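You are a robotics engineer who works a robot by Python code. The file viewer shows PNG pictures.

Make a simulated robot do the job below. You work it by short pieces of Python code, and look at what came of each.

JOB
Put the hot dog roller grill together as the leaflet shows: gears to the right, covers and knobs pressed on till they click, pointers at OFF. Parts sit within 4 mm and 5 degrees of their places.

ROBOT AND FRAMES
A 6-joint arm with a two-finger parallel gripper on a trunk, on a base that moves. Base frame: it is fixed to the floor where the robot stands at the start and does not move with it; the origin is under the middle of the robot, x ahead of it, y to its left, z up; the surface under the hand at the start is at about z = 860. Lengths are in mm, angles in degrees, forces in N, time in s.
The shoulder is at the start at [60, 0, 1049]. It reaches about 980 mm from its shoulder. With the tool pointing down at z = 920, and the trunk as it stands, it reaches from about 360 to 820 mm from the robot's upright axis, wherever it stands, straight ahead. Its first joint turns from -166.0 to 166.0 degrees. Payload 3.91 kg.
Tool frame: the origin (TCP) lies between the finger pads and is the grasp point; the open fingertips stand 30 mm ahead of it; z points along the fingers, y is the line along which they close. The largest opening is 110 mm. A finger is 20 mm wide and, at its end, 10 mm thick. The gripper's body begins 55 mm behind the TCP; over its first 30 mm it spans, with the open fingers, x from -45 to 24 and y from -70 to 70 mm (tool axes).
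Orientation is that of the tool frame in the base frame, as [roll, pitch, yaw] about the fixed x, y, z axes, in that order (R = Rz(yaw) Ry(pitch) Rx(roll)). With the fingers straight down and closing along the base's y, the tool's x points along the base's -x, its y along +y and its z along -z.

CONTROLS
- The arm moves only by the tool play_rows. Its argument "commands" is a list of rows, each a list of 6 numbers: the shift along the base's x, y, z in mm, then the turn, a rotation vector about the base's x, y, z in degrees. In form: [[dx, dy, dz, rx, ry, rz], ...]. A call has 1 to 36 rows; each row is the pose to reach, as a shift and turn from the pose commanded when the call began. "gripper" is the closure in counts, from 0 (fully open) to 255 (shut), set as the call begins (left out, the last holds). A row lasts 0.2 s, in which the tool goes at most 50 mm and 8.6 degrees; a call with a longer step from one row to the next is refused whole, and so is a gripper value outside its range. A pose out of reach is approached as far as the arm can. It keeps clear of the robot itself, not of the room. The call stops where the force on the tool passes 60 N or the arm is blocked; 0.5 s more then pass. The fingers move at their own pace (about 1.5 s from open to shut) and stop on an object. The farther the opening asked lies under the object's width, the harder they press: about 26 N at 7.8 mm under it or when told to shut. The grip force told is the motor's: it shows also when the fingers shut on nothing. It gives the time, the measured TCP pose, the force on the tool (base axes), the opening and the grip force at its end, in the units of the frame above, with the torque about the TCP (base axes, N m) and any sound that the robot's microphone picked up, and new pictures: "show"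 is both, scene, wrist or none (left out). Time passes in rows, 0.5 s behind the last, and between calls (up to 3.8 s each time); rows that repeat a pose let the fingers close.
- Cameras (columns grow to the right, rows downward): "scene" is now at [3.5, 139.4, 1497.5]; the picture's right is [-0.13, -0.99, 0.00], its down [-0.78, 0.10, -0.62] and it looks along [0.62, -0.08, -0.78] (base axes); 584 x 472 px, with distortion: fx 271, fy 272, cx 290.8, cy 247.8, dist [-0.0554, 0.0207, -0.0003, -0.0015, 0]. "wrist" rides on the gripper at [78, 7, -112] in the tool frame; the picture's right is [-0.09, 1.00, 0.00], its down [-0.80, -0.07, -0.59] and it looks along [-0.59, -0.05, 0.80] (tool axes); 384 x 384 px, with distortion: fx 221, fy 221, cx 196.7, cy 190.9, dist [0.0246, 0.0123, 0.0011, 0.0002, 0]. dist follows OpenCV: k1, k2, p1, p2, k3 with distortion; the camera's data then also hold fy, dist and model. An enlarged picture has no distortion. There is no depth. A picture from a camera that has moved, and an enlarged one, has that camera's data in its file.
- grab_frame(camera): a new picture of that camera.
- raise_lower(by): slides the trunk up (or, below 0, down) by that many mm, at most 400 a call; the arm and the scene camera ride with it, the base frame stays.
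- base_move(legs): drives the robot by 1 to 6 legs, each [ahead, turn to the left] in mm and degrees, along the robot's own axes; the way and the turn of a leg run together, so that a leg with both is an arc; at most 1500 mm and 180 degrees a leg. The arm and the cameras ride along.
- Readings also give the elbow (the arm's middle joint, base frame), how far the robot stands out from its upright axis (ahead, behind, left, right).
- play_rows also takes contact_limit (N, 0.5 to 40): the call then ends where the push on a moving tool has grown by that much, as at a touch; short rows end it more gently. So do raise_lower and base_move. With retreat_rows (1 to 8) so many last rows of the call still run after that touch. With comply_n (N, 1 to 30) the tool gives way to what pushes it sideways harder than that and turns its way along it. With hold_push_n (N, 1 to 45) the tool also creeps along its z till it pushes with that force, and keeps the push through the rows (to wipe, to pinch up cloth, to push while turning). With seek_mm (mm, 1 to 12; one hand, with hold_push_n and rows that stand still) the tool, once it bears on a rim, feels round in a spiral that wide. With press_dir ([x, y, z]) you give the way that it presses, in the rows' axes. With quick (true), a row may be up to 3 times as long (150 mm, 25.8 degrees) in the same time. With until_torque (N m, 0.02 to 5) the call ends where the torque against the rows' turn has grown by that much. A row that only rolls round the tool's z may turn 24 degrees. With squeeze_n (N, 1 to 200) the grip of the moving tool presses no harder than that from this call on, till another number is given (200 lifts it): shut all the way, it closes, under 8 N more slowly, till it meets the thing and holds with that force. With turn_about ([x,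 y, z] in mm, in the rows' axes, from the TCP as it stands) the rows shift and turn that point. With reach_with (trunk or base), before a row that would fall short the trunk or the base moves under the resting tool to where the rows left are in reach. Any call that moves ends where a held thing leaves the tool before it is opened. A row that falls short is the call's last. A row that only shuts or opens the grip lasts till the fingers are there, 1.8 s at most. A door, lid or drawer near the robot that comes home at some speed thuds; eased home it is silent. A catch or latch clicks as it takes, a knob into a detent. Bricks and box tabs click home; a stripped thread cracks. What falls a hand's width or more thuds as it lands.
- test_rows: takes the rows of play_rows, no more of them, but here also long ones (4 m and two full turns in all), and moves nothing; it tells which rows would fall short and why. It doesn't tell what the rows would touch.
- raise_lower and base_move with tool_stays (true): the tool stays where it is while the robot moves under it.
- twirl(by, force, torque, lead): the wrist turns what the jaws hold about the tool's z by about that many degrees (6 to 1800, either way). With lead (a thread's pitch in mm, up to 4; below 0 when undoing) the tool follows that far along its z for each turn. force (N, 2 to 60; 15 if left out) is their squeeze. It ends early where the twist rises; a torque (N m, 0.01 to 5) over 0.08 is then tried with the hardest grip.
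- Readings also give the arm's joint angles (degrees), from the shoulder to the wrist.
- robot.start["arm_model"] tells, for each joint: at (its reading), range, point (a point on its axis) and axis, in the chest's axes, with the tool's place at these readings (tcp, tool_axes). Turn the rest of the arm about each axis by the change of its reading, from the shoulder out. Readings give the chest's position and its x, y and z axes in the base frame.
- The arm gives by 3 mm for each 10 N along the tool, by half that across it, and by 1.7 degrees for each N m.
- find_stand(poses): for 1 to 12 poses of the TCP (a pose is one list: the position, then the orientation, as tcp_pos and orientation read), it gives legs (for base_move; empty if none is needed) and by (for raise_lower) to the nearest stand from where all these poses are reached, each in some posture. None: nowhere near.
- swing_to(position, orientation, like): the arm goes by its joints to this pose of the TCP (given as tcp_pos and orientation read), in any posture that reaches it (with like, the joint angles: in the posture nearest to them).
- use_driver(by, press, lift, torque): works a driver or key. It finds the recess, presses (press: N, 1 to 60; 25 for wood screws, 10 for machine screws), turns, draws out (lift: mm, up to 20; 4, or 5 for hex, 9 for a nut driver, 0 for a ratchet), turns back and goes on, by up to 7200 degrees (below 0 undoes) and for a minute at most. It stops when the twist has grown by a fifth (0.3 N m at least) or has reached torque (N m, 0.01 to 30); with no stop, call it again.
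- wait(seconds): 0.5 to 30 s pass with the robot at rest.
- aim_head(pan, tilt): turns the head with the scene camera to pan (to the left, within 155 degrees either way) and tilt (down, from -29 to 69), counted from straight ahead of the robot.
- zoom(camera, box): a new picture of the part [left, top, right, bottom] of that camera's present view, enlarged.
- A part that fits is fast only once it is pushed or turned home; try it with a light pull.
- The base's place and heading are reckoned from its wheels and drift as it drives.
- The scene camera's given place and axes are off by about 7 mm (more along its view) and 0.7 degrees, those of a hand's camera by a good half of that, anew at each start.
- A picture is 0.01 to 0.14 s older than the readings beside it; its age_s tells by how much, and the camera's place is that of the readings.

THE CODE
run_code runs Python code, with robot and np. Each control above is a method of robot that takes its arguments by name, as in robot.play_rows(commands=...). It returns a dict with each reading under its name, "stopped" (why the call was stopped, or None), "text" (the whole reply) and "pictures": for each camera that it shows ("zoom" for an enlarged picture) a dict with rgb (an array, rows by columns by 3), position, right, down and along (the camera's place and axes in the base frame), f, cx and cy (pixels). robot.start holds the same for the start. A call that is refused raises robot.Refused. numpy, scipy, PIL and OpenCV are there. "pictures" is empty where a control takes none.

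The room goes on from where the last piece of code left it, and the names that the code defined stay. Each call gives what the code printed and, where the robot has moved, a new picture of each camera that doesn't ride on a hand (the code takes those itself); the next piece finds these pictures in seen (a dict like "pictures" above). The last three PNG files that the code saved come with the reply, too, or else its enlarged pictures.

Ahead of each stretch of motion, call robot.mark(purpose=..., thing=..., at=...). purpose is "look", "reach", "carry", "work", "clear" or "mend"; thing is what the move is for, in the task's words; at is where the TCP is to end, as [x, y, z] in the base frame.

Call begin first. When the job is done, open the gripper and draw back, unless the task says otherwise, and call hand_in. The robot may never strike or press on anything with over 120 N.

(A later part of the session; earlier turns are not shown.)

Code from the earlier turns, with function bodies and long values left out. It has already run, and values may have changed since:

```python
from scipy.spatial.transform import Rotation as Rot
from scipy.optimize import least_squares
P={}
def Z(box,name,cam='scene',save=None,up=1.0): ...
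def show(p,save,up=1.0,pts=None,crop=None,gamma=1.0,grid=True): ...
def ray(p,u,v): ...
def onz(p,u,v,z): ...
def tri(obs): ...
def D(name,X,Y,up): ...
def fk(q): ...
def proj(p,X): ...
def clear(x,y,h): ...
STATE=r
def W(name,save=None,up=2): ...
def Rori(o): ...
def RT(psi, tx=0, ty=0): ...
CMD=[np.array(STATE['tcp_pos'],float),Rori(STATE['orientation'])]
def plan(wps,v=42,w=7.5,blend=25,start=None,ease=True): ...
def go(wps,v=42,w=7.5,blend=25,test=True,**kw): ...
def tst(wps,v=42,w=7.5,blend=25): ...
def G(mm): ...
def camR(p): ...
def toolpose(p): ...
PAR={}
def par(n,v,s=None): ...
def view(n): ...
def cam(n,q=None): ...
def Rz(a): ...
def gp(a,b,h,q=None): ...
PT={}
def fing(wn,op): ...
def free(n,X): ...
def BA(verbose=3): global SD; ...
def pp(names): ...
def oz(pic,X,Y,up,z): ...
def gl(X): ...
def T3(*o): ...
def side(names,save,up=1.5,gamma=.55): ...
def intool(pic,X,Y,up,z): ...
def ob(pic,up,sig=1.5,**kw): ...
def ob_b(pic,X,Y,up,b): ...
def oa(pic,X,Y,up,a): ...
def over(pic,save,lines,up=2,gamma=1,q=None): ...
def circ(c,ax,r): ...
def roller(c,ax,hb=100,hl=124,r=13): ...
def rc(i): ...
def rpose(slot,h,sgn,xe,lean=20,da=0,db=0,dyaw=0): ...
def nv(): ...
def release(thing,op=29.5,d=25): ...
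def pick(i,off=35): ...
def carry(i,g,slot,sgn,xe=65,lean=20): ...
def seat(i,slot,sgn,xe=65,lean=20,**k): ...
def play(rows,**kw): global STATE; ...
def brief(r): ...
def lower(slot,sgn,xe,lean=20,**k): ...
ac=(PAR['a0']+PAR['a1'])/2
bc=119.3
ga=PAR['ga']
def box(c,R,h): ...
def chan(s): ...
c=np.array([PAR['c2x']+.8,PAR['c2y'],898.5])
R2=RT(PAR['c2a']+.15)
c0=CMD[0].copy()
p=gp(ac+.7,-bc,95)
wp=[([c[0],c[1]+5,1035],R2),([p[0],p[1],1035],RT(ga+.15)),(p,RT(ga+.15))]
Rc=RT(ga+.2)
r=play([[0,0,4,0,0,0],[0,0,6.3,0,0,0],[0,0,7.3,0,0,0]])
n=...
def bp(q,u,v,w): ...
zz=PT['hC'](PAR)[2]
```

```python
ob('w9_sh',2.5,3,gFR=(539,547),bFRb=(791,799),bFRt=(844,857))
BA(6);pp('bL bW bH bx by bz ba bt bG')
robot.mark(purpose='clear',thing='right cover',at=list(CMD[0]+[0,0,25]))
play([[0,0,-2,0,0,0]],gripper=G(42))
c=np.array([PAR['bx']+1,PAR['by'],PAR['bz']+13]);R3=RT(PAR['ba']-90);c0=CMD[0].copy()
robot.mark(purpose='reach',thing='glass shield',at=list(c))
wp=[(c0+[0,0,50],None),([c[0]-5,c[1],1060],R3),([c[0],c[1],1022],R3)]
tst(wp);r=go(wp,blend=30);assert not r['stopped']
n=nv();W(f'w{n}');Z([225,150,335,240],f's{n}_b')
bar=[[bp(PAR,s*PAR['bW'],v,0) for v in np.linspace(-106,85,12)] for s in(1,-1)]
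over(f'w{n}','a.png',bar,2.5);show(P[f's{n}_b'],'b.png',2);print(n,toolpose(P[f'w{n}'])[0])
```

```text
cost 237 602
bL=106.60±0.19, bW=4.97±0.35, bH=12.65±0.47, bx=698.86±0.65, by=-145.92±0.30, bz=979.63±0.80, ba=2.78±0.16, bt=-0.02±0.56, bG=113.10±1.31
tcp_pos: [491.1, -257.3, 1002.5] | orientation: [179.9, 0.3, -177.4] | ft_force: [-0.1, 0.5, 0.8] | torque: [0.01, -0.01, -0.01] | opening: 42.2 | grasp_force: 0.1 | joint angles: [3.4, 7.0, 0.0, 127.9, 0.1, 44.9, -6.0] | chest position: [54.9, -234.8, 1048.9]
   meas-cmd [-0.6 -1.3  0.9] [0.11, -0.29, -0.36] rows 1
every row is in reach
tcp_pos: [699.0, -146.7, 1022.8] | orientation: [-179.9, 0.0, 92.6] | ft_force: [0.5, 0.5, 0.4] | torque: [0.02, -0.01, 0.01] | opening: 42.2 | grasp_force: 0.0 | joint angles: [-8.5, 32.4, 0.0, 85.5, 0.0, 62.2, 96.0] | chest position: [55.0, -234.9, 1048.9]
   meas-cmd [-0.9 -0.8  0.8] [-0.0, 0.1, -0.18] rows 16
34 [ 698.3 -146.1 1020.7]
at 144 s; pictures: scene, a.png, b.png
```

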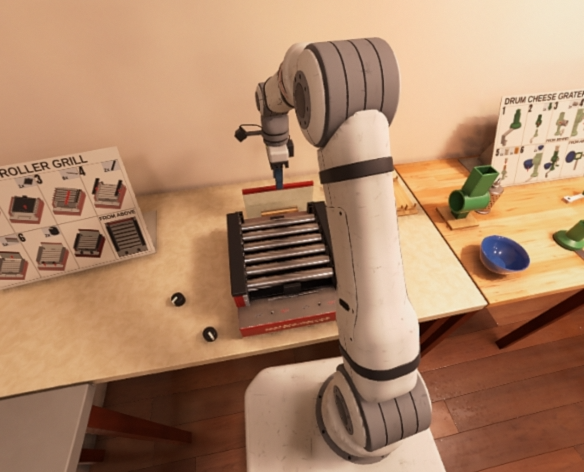

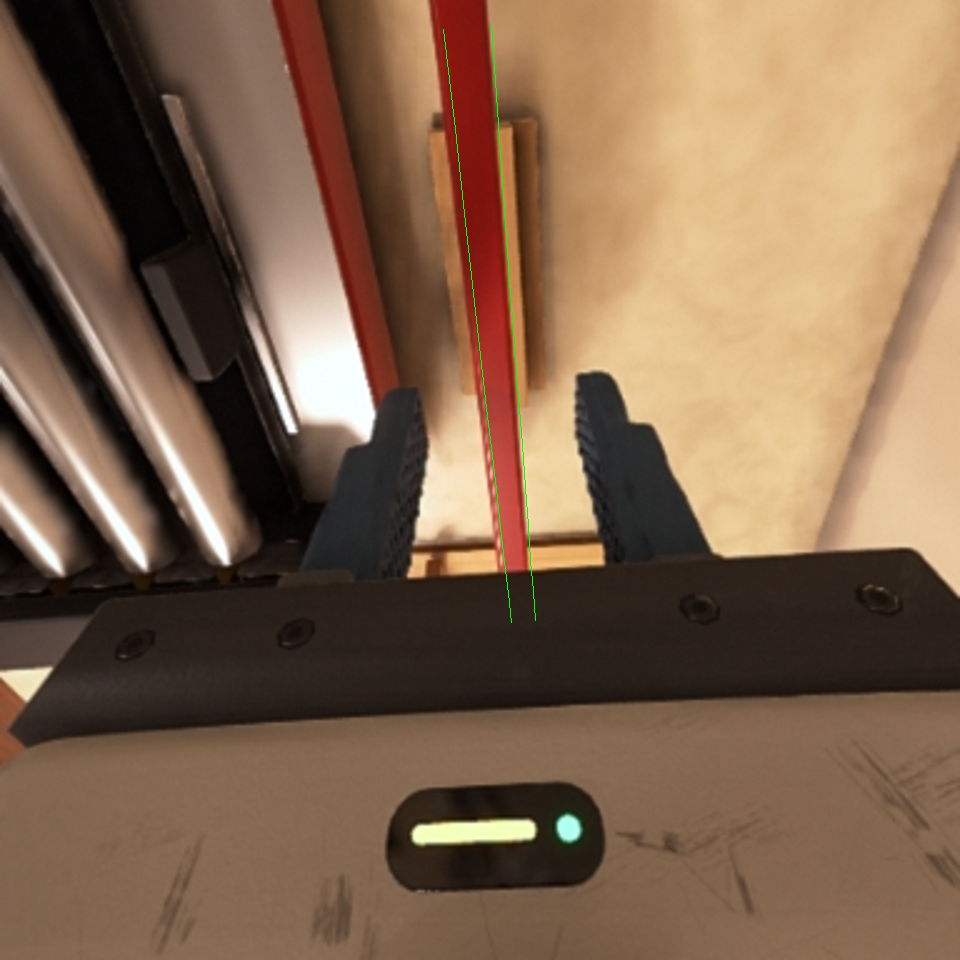

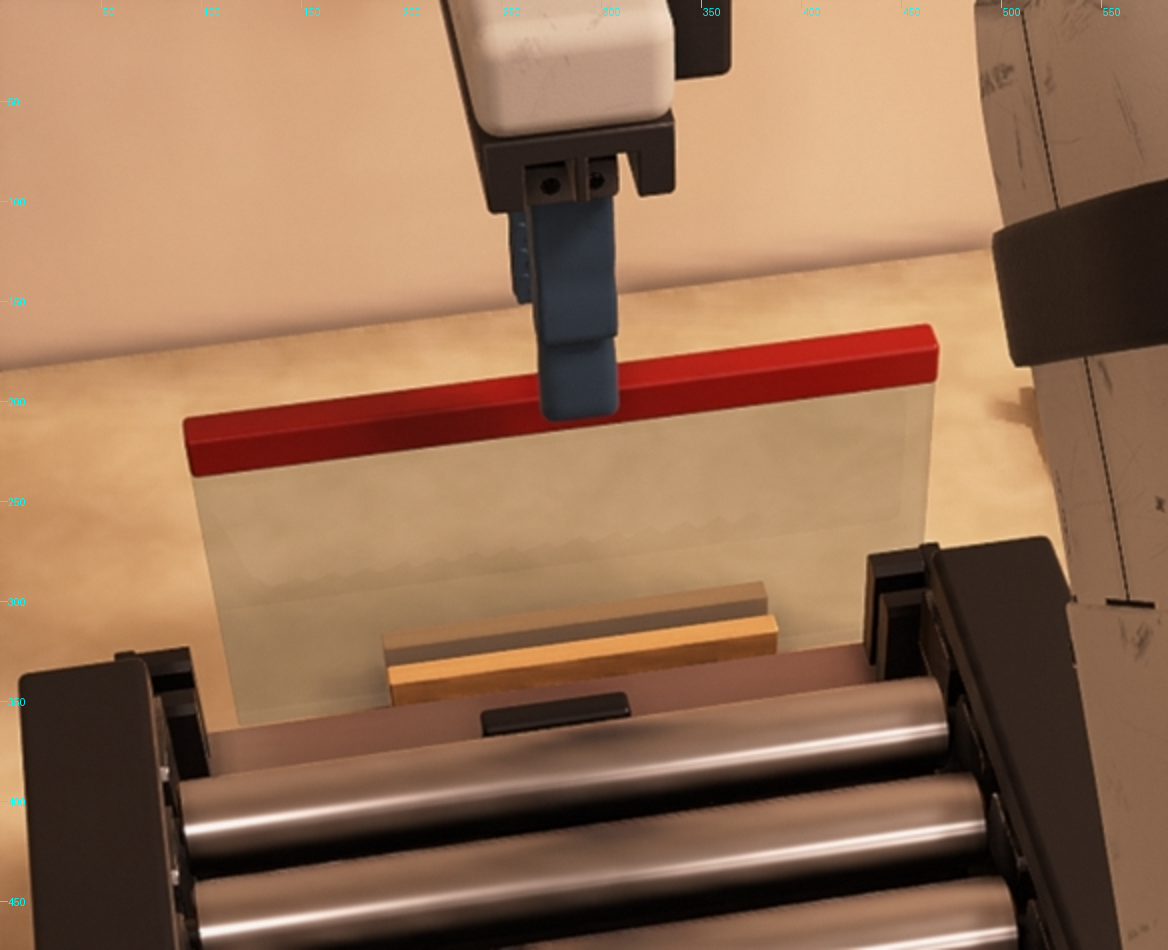

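```python
c=np.array([699.3,-145.7,992.6]);R3=RT(ga-90+.15)
r=go([(c,R3)],v=20)
r=play([[0]*6],gripper=255);assert 7<r['opening']<13
robot.mark(purpose='carry',thing='glass shield',at=list(gp(318,0,126.5)))
p=gp(318.7,0,170)
wp=[([c[0],c[1],1030],R3),([c[0]-3,c[1],1105],R3),([p[0],p[1],1105],R3),(p,R3)]
r=go(wp,blend=25,v=25)
n=nv();W(f'w{n}');Z([220,140,335,240],f's{n}_b')
hh=(gl(toolpose(P[f'w{n}'])[0])+gl(STATE['tcp_pos']))/2;print(n,hh)
over(f's{n}_b','a.png',box(gp(318,0,170-13-6.3),Rz(ga),[5,106.6,6.3])+[[gp(315,s*106.6,70),gp(315,s*106.6,44),gp(315,s*80,44)] for s in(1,-1)],2,.7);show(P[f'w{n}'],'b.png',2.5,gamma=.7)
Z([228,190,268,230],f's{n}_L');Z([292,180,332,220],f's{n}_R');side([f's{n}_L',f's{n}_R'],'c.png',1.2,.6)
```

```text
tcp_pos: [697.0, -146.8, 993.5] | orientation: [-179.9, 0.1, 92.7] | ft_force: [-0.8, -0.4, 0.4] | torque: [-0.01, 0.0, 0.01] | opening: 42.2 | grasp_force: 0.1 | joint angles: [-8.6, 33.9, 0.0, 87.8, 0.0, 58.4, 96.0] | chest position: [55.0, -234.9, 1048.8]
   meas-cmd [-2.3 -1.1  0.9] [-0.1, 0.09, -0.21] rows 4
tcp_pos: [697.4, -146.7, 993.9] | orientation: [-179.9, 0.1, 92.7] | ft_force: [-1.3, 0.2, 0.8] | mean force: [0.15, 0.06, 0.12] | torque: [0.0, 0.02, -0.02] | opening: 11.4 | grasp_force: 26.0 | joint angles: [-8.6, 34.0, 0.0, 87.6, 0.0, 58.6, 96.0] | chest position: [55.0, -234.8, 1048.8]
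   meas-cmd [-1.9 -1.   1.3] [-0.1, 0.09, -0.21] rows 1
tcp_pos: [627.0, -129.1, 1087.0] | orientation: [-179.8, 0.1, 92.7] | ft_force: [0.1, 0.3, -2.8] | torque: [-0.01, 0.0, -0.01] | opening: 11.3 | grasp_force: 26.1 | joint angles: [-11.6, 19.8, 0.0, 94.7, 0.0, 65.6, 99.0] | chest position: [55.1, -234.8, 1048.8]
   meas-cmd [-1.1  0.9 -2.2] [-0.11, 0.19, -0.21] rows 10
35 [318.3   0.8 167.9]
at 148 s; pictures: scene, a.png, b.png, c.png
```

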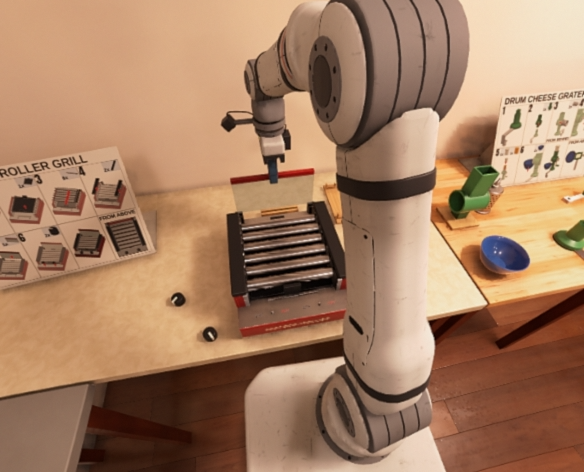

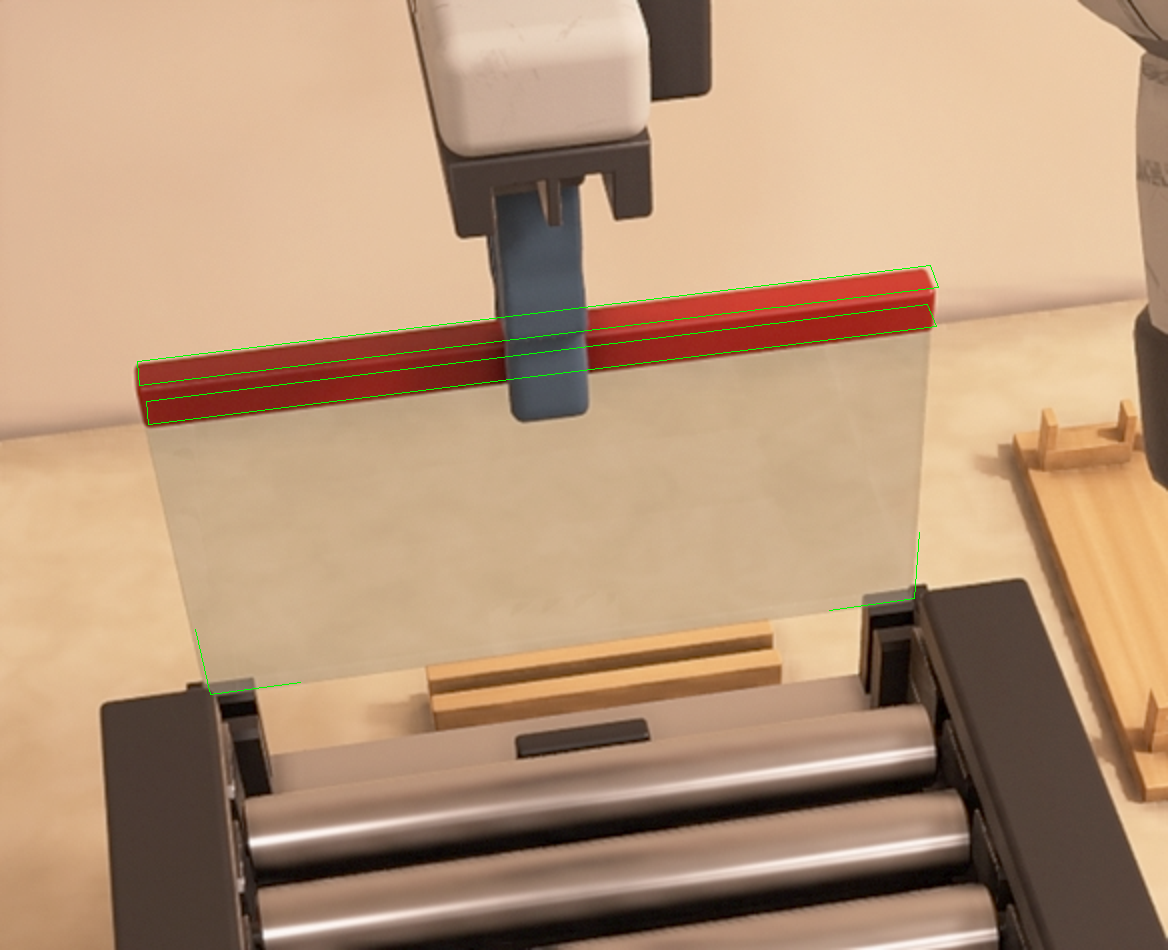

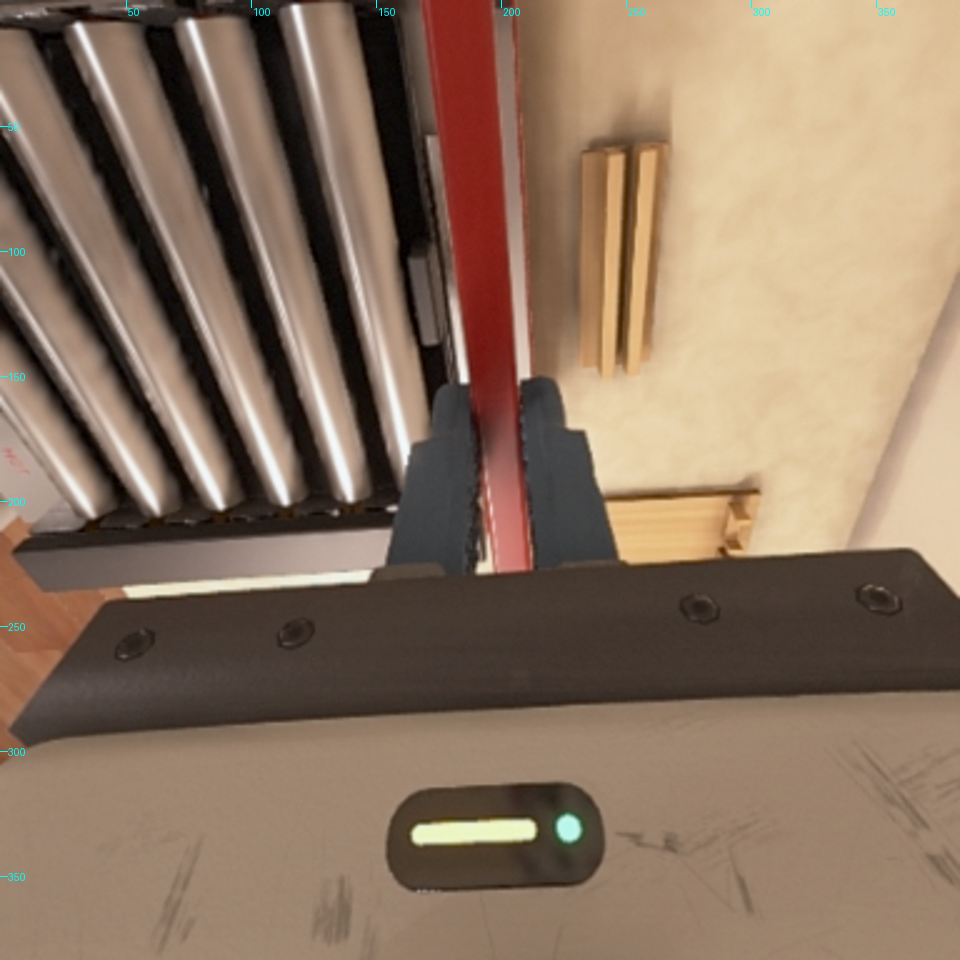

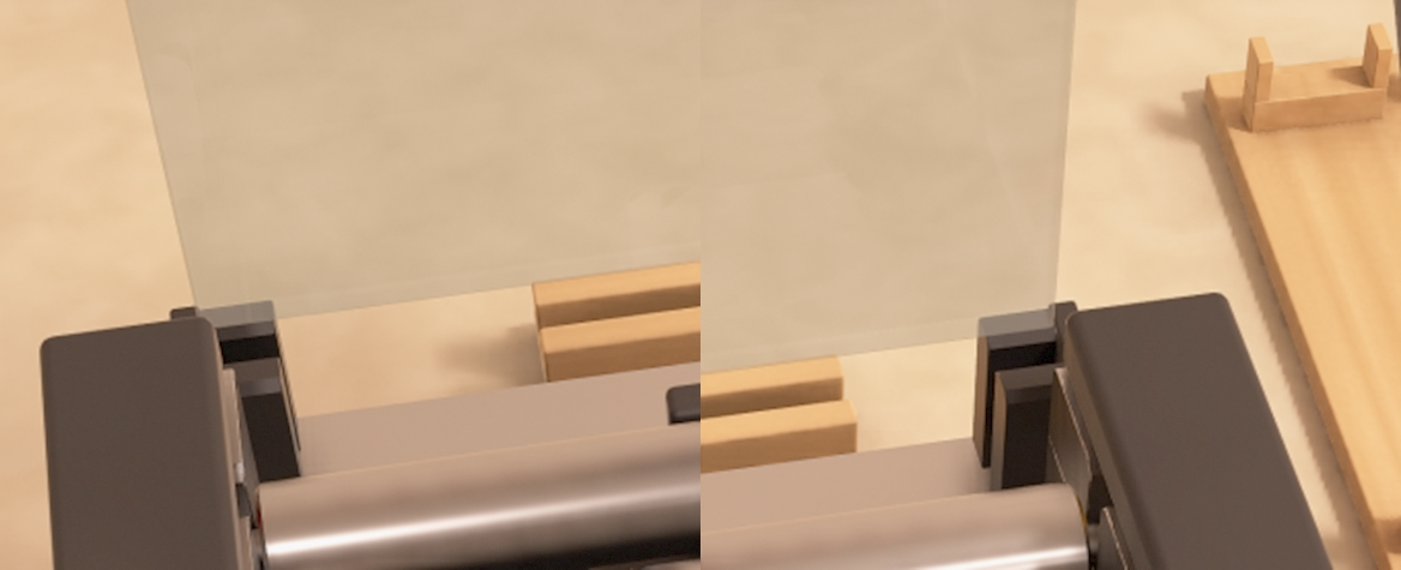

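```python
r=play(plan([(gp(318.4,-.6,166),R3),(gp(318.4,-.6,124.5),R3)],v=4.5,blend=1),contact_limit=8)
n=nv();W(f'w{n}');Z([220,150,335,250],f's{n}_b')
hh=(gl(toolpose(P[f'w{n}'])[0])+gl(STATE['tcp_pos']))/2;print(n,hh)
over(f's{n}_b','a.png',box(gp(318,0,113.2-6.3),Rz(ga),[5,106.6,6.3]),2,.7)
show(P['s2_knobs'],'b.png',2,gamma=.6);show(P['w4_k1'],'c.png',2.5,gamma=.6)
```

```text
tcp_pos: [627.2, -131.9, 1045.4] | orientation: [-179.9, 0.1, 92.7] | ft_force: [-0.4, 0.2, 0.4] | torque: [-0.01, 0.0, -0.03] | opening: 11.3 | grasp_force: 26.1 | joint angles: [-11.4, 22.0, 0.0, 98.6, 0.0, 59.4, 98.8] | chest position: [54.1, -235.7, 1048.6]
   meas-cmd [-0.6 -1.3  1.7] [-0.1, 0.09, -0.21] rows 13
36 [317.4  -2.2 125.5]
at 151 s; pictures: scene, a.png, b.png, c.png
```

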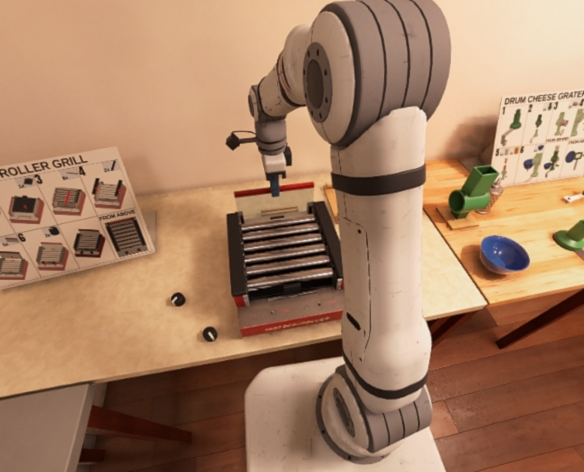

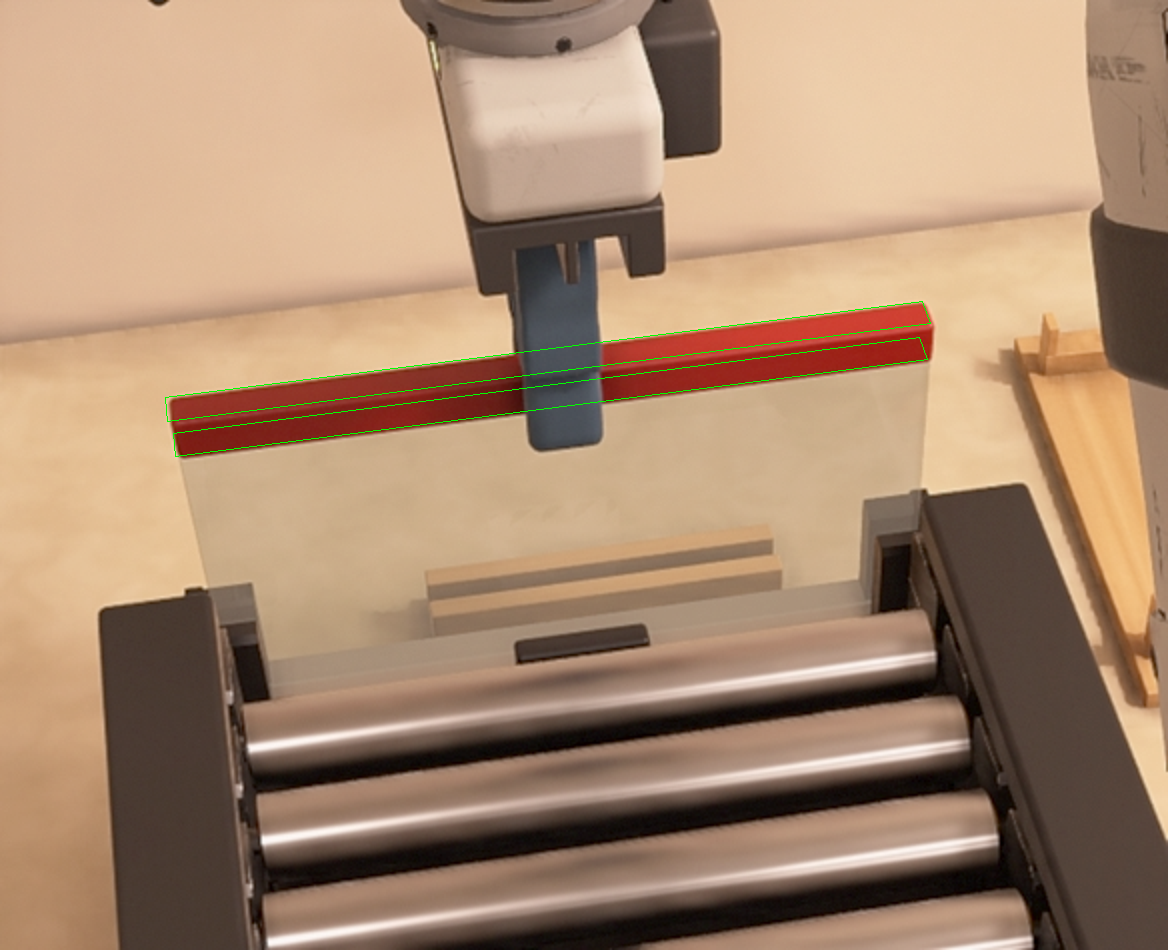

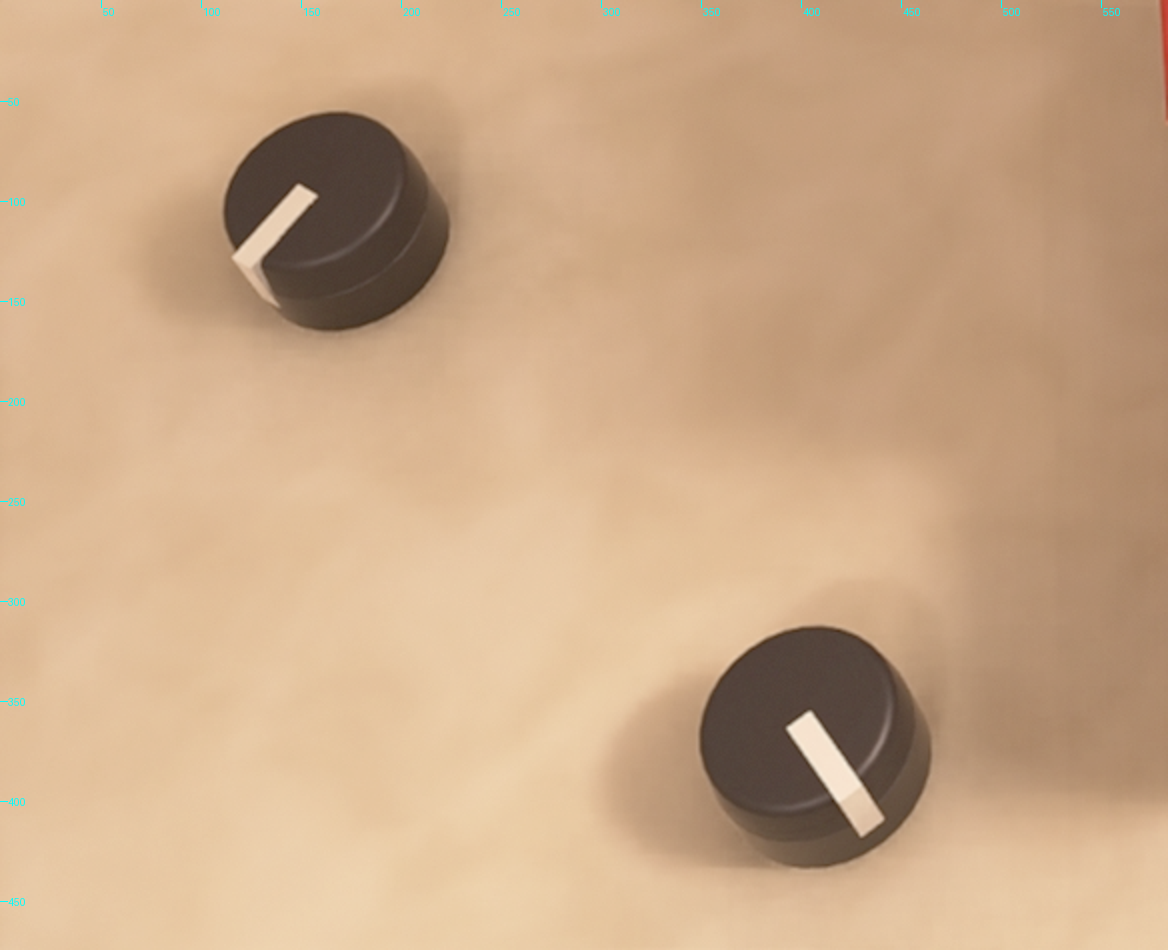

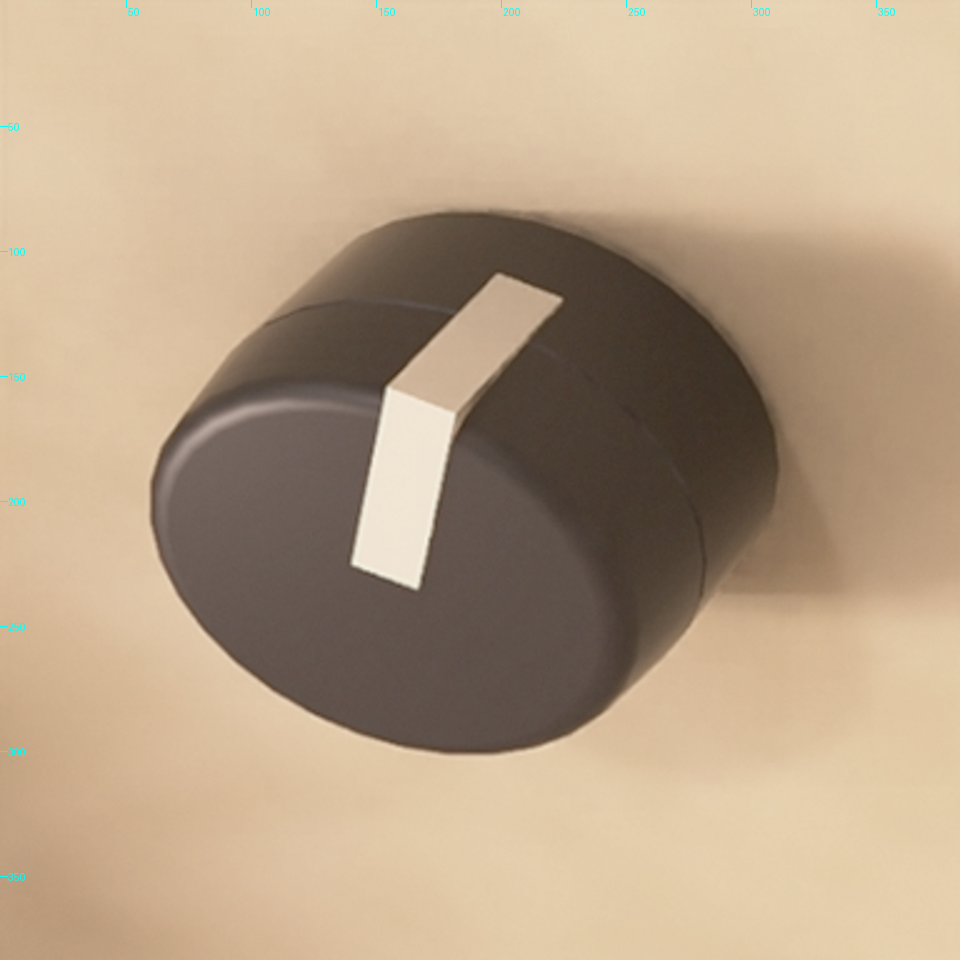

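```python
for n,v in dict(kl=16,kw=2,kz=881,k1x=428,k1y=152,k1a=140,k2x=325,k2y=63,k2a=215).items():par(n,v,50)
for k in'12':
    for e,en in((0,'i'),(1,'o')):
        for s,sn in((1,'l'),(-1,'r')):
            PT[f'k{k}{en}{sn}']=lambda q,k=k,e=e,s=s:Rz(q[f'k{k}a'])@np.array([e*q['kl'],s*q['kw'],0])+[q[f'k{k}x'],q[f'k{k}y'],q['kz']]
ob('s2_knobs',2,1.5,k1il=(319,196),k1ir=(299,183),k1ol=(252,269),k1or=(233,257),k2il=(810,710),k2ir=(786,727),k2ol=(862,783),k2or=(838,801))
ob('w4_k1',2.5,2,k1il=(351,565),k1ir=(419,591),k1ol=(387,387),k1or=(456,413))
BA(6);pp('kl kw kz k1x k1y k1a k2x k2y k2a')
def knob(c,ang,r=15,H=20):
    c=np.array(c,float);Q=Rz(ang)
    return [circ(c-[0,0,2],[0,0,1.],r),circ(c-[0,0,H+.5],[0,0,1.],r),[c+Q@np.array(v,float) for v in[(0,2,0),(PAR['kl'],2,0),(PAR['kl'],-2,0),(0,-2,0),(0,2,0)]]]
K=lambda k:knob([PAR[f'k{k}x'],PAR[f'k{k}y'],PAR['kz']],PAR[f'k{k}a'])
over('s2_knobs','a.png',K(1)+K(2),2,.6);over('w4_k1','b.png',K(1),2.5,.6);over('s0_knobs','c.png',K(1)+K(2),2,.6)
```

```text
cost 242 626
kl=15.46±0.13, kw=2.10±0.05, kz=881.80±0.72, k1x=423.29±0.38, k1y=148.31±0.26, k1a=143.04±0.40, k2x=319.33±0.35, k2y=62.13±0.24, k2a=213.49±0.77
at 151 s; pictures: a.png, b.png, c.png
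```

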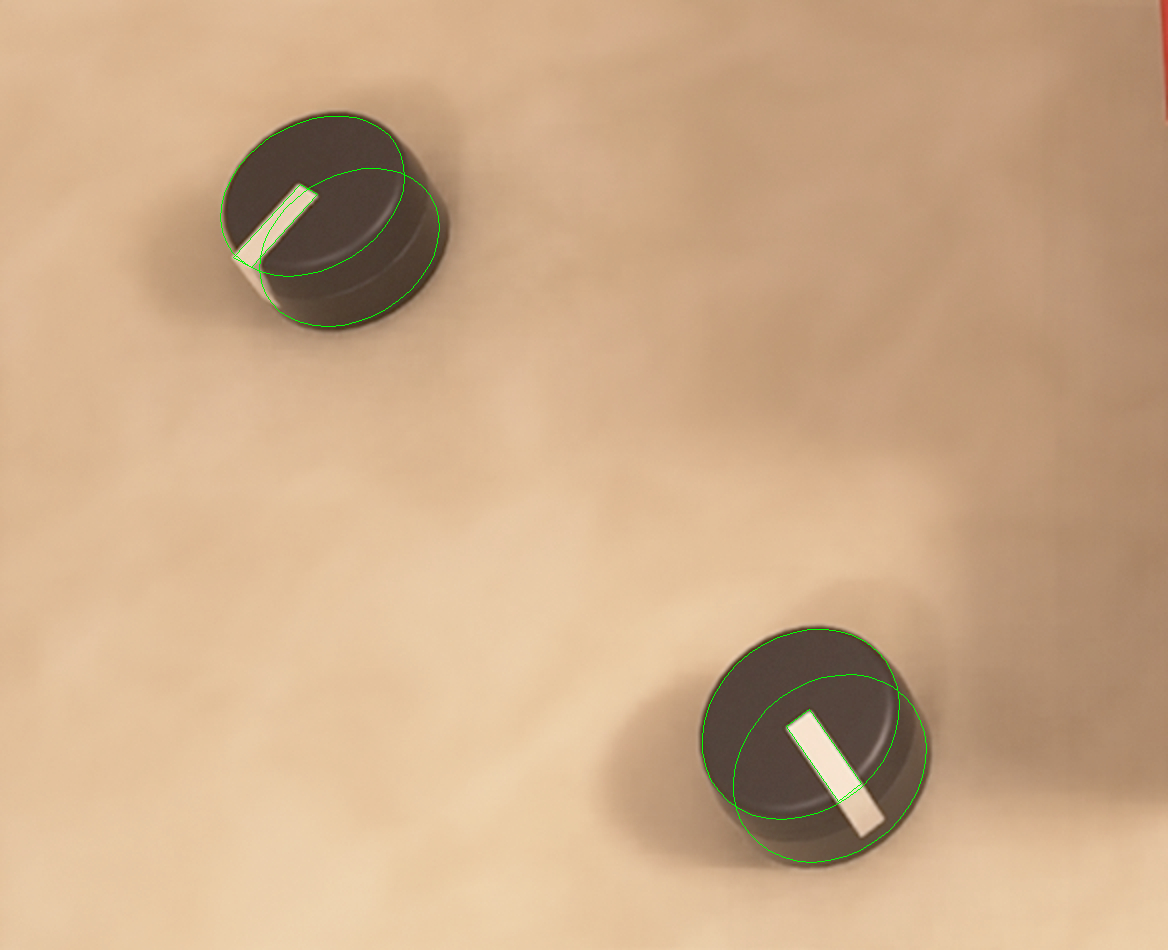

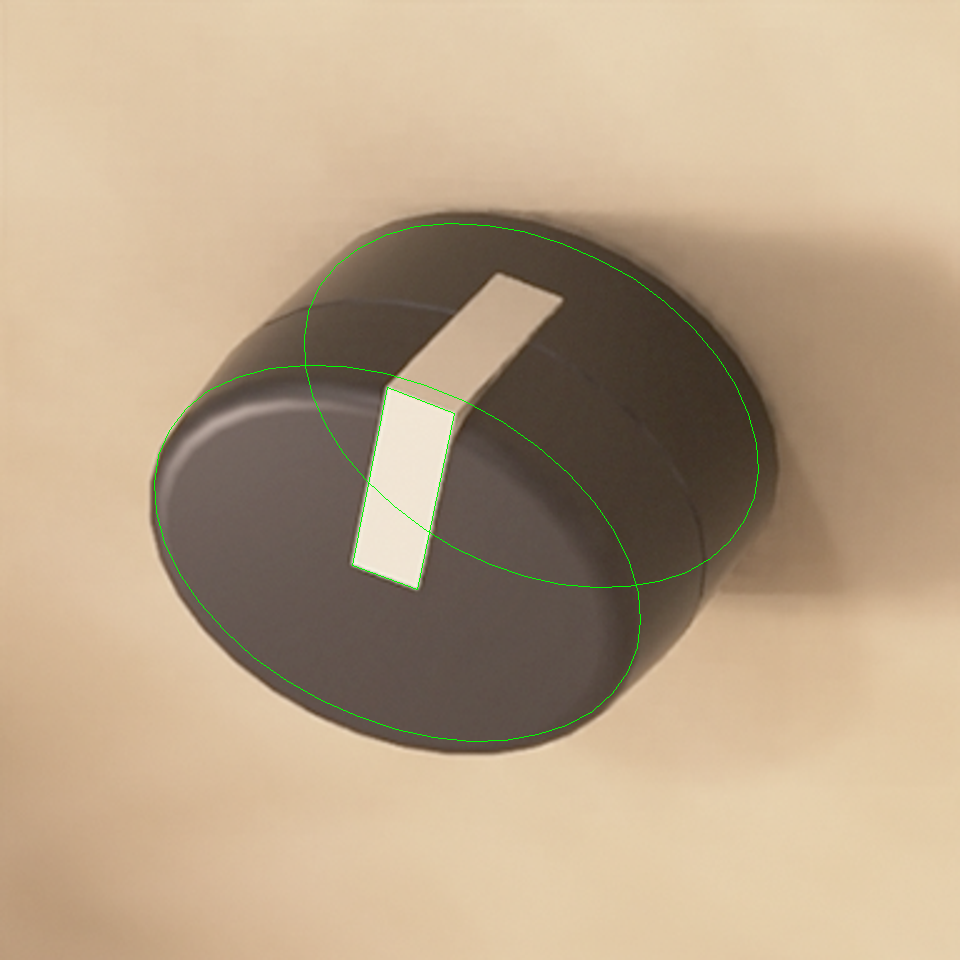

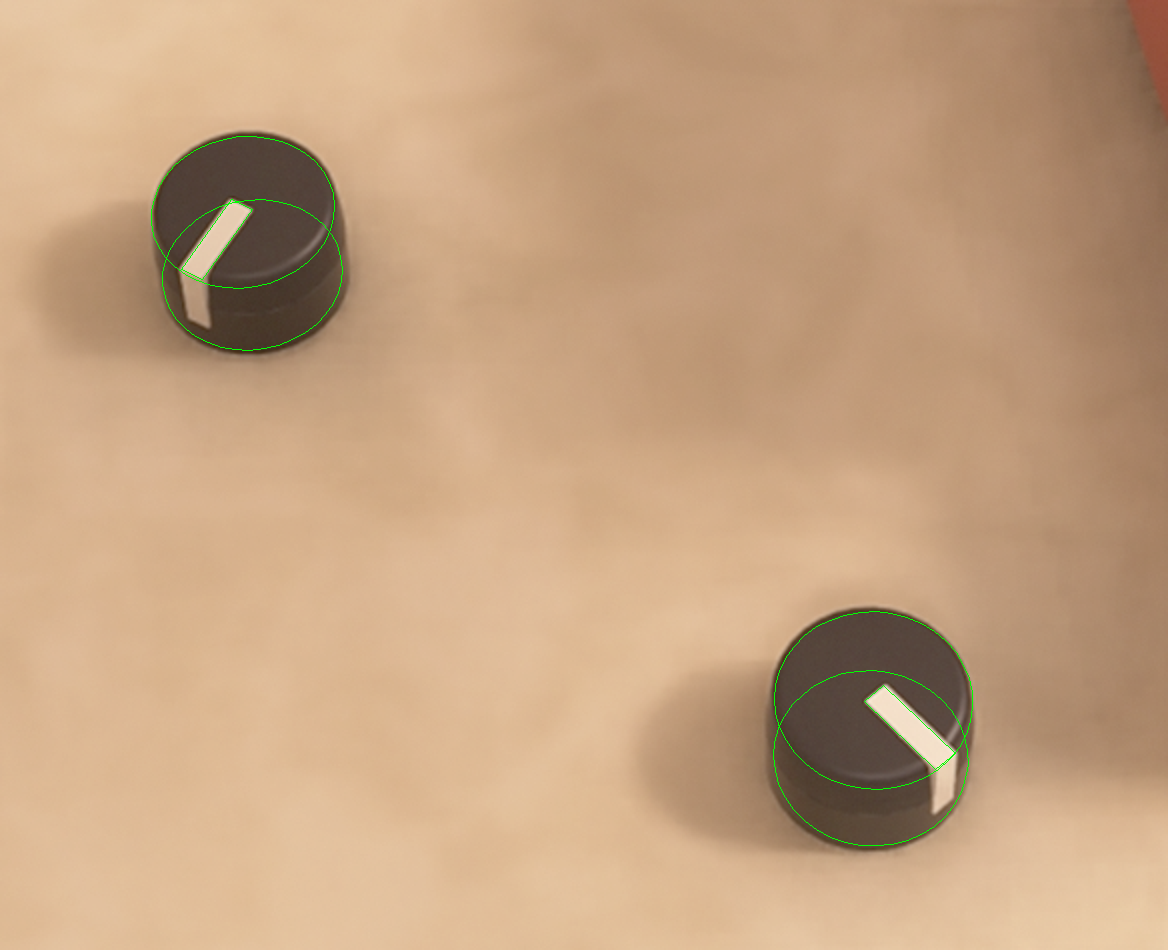

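```python
ga=PAR['ga'];RK=RT(ga-90)
def kc(k): return np.array([PAR[f'k{k}x'],PAR[f'k{k}y'],0])-Rz(PAR[f'k{k}a'])[:,0]
for s in(1,-1):
    p=gp(PAR['a_s'],s*55.1,33);print(p)
    print(robot.test_rows(commands=[list(p+[0,0,60]-CMD[0])+[0,0,0],list(p-CMD[0])+[0,0,0]])['text'])
def ik(p,R,dz):
    ch=np.array([55,-236,1048.5+dz])
    def f(x):
        T=fk([x[0],x[1],0,*x[2:]]);return np.r_[T[:3,3]+ch-p,5*(Rot.from_matrix(T[:3,:3])*R.inv()).as_rotvec(degrees=True)]
    return least_squares(f,[-10,0,130,0,50,90]).x
for dz in(-100,-130,-160):print(dz,ik(gp(23,-55,28),RK,dz),ik(gp(23,55,28),RK,dz),ik(gp(23,-55,90),RK,dz))
```

```text
[330.  -89.1 952.2]
would fall short: row 2 (row 2: joint 3 at its end (1 is at the shoulder); short by 30.0 mm and 0.0 degrees; the last pose is in reach with the trunk moved by -50.0 mm; with reach_with the robot looks for a place from which the rows are in reach)
[ 335.3 -199.2  952.2]
would fall short: row 1, 2 (row 1: joint 3 at its end (1 is at the shoulder); short by 19.0 mm and 0.0 degrees; the last pose is in reach with the trunk moved by -100.0 mm; with reach_with the robot looks for a place from which the rows are in reach)
-100 [ -9.5 -19.6 145.4   0.   54.2  96.8] [-34.3 -13.5 140.8   0.   52.7 121.6] [ -9.5 -24.3 138.1   0.   66.2  96.8]
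-130 [ -9.5 -22.2 142.    0.   60.2  96.8] [-34.3 -16.1 137.6   0.   58.5 121.6] [ -9.5 -25.7 134.2   0.   71.6  96.8]
-160 [ -9.5 -24.2 138.3   0.   65.9  96.8] [-34.3 -18.1 134.2   0.   64.  121.6] [ -9.5 -26.6 130.    0.   76.6  96.8]
at 151 s; pictures: scene
```

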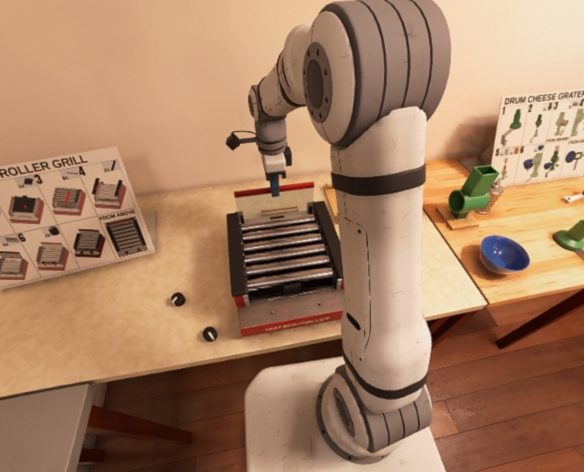

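```python
robot.mark(purpose='clear',thing='glass shield',at=list(CMD[0]+[0,0,40]))
play([[0]*6,[0]*6,[0,0,14,0,0,0],[0,0,32,0,0,0],[0,0,40,0,0,0]],gripper=G(50))
k1=kc(1);Rk=RT(PAR['k1a']-180)
robot.mark(purpose='reach',thing='first knob',at=[k1[0],k1[1],895])
c_before=np.array(STATE['chest position']);b0=np.array(STATE['robot x, y, heading'])
r=robot.base_move(legs=[[-110,0]]);STATE=r;print(r['text'])
CMD[0]=np.array(r['tcp_pos']);CMD[1]=Rori(r['orientation'])
n=nv();Z([222,160,362,300],f's{n}_g',save='a.png',up=2);W(f'w{n}','b.png',2.5);print(n)
```

```text
tcp_pos: [625.5, -130.6, 1084.4] | orientation: [-179.9, 0.1, 92.7] | ft_force: [-0.4, 0.0, 0.2] | torque: [0.0, -0.01, -0.01] | opening: 50.7 | grasp_force: 0.0 | joint angles: [-11.4, 19.8, 0.0, 95.3, 0.0, 64.9, 98.8] | chest position: [54.2, -235.6, 1048.5]
   meas-cmd [-2.3 -0.   0.7] [-0.1, 0.09, -0.21] rows 5
clock: 154.6
tcp_pos: [516.1, -132.5, 1084.2]
orientation: [-180.0, 0.1, 92.7]
ft_force: [-0.5, 0.0, 0.0]
torque: [0.01, -0.06, 0.01]
opening: 50.7
grasp_force: 0.1
joint angles: [-11.4, 19.8, 0.0, 95.4, 0.0, 64.9, 98.8]
elbow: [171.6, -202.6, 1412.1]
trunk travel left (down, up): [-474.0, 136.0]
robot x, y, heading: [-54.0, -235.0, -0.1]
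stands out: [628.0, 260.0, 263.0, 263.0]
chest position: [-55.5, -235.0, 1048.2]
chest axes: [[1.0, 0.0007, 0.0005], [-0.0007, 1.0, 0.0], [-0.0005, 0.0, 1.0]]
head pan, tilt: [-7.6, 51.5]
stops so far: 1
37
at 155 s; pictures: scene, a.png, b.png
```

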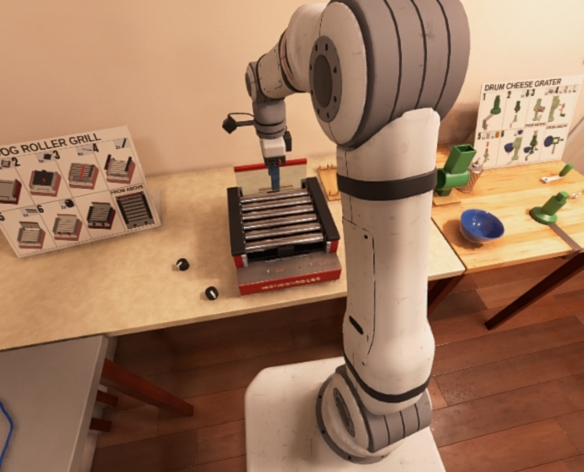

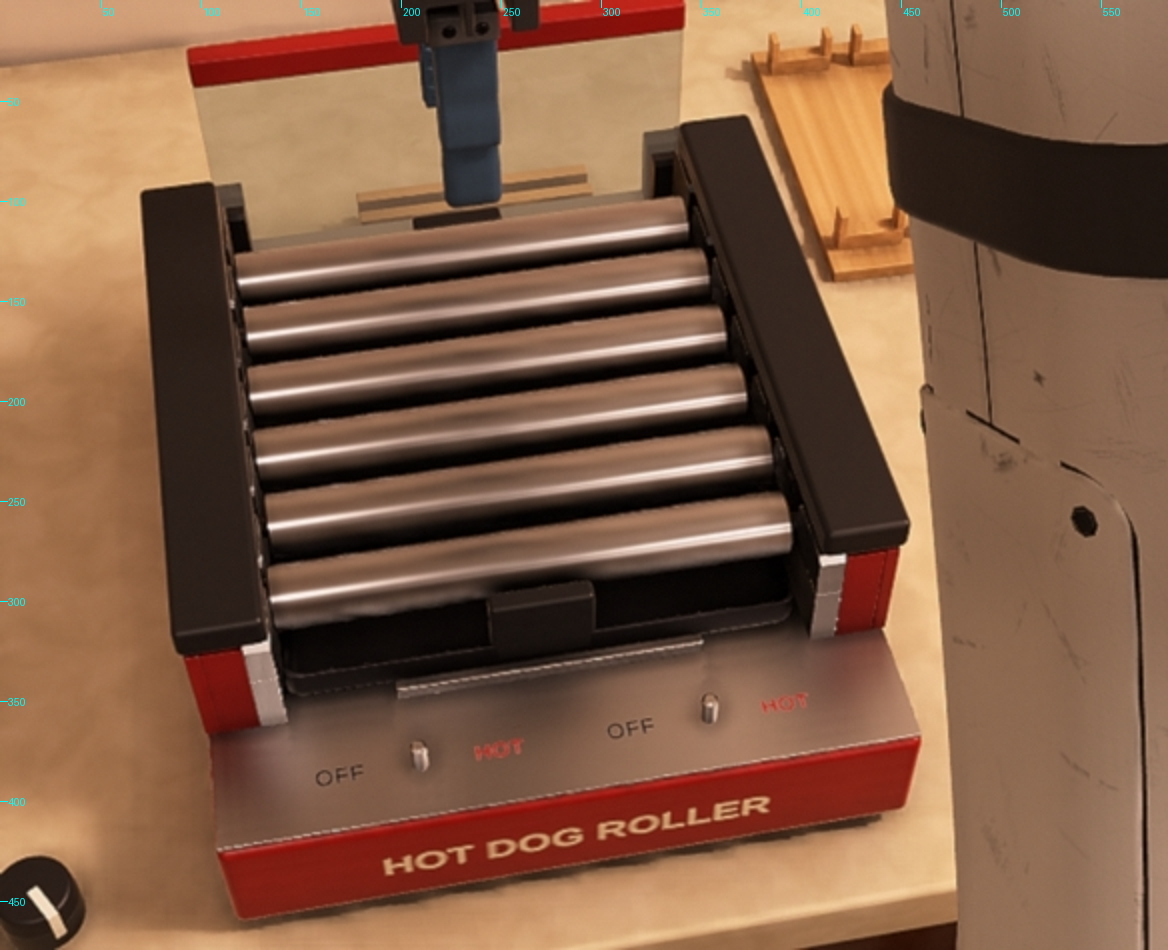

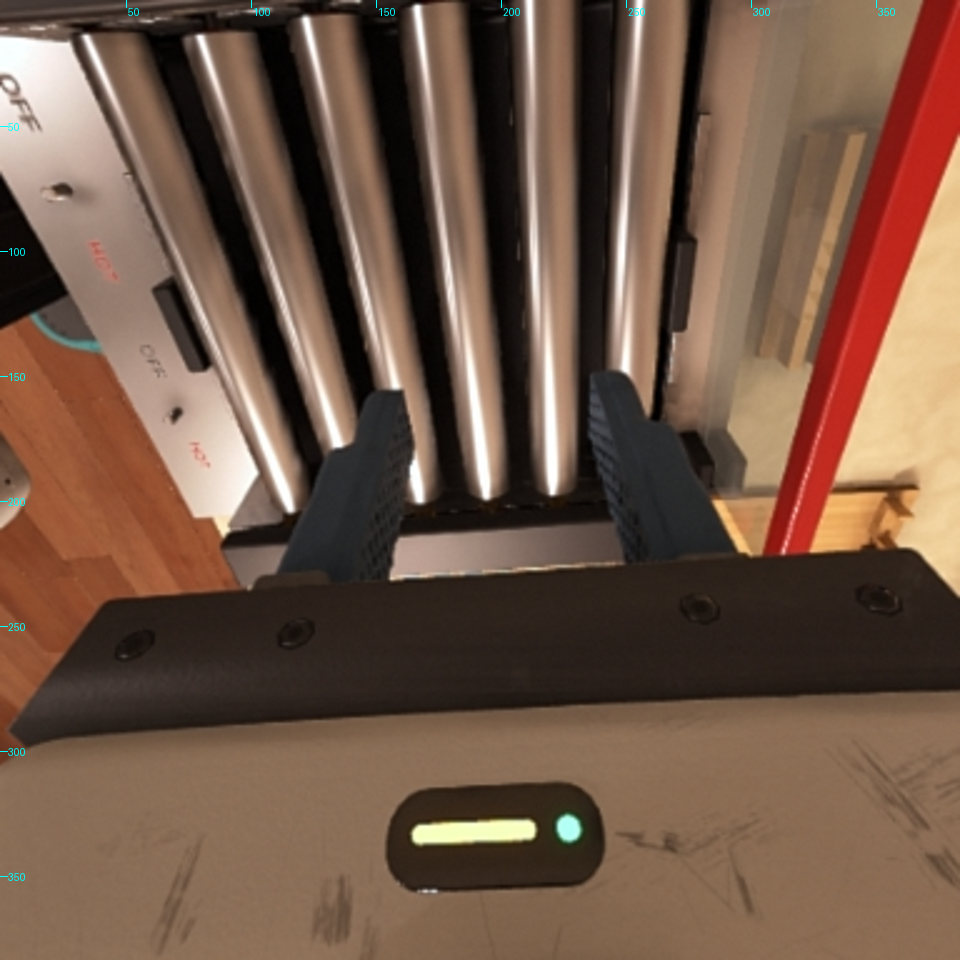

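```python
CMD[0]=np.array([517.6,-130.8,1083.7]);CMD[1]=R3
par('o3x',0,3);par('o3y',0,3);par('o3a',0,.4)
_cam=cam
def cam(n,q=None):
    q=q or PAR;d=_cam(n,q);v=view(n)
    if v[1:].isdigit() and int(v[1:])>=37:
        Q=Rz(q['o3a']);c0=np.array([400,-150,0]);d['position']=Q@(d['position']-c0)+c0+[q['o3x'],q['o3y'],0]
        for k in('right','down','along'):d[k]=Q@d[k]
    return d
def now(X):
    c0=np.array([400,-150,0]);return Rz(-PAR['o3a'])@(np.array(X)-c0-[PAR['o3x'],PAR['o3y'],0])+c0
def old(X):
    c0=np.array([400,-150,0]);return Rz(PAR['o3a'])@(np.array(X)-c0)+c0+[PAR['o3x'],PAR['o3y'],0]
ob('s37_g',2,FL=(217,849),FR=(921,736),wLb=(207,734),wRb=(884,628),iLb=(288,722),iRb=(811,638),shL=(419,748),shR=(710,702),k2il=(39,886),k2ir=(27,894))
BA(6);pp('o3x o3y o3a')
k1=now(kc(1));Rk=RT(PAR['k1a']-180-PAR['o3a'])
wp=[([450,90,1050],Rk),([k1[0]+.8,k1[1],940],Rk)]
tst(wp);go(wp,blend=70)
n=nv();Z([140,80,250,190],f'w{n}_k','wrist');over(f'w{n}_k','a.png',K(1),2.5,.6);print(n,k1,toolpose(P[f'w{n}_k'])[0])
```

```text
cost 251 646
o3x=-0.02±0.70, o3y=0.65±0.64, o3a=0.10±0.12
every row is in reach
tcp_pos: [426.3, 145.6, 938.9] | orientation: [179.9, 0.0, 142.6] | ft_force: [-0.5, -1.0, 0.9] | torque: [0.0, 0.0, 0.0] | opening: 50.7 | grasp_force: 0.0 | joint angles: [-42.3, 35.1, 0.0, 95.0, -0.1, 49.8, 79.8] | chest position: [-55.0, -235.0, 1048.2]
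   meas-cmd [ 0.9 -1.4 -1.1] [0.08, -0.06, -0.35] rows 12
38 [424.6 147.    0. ] [425.1 147.  940.2]
at 157 s; pictures: scene, a.png
```

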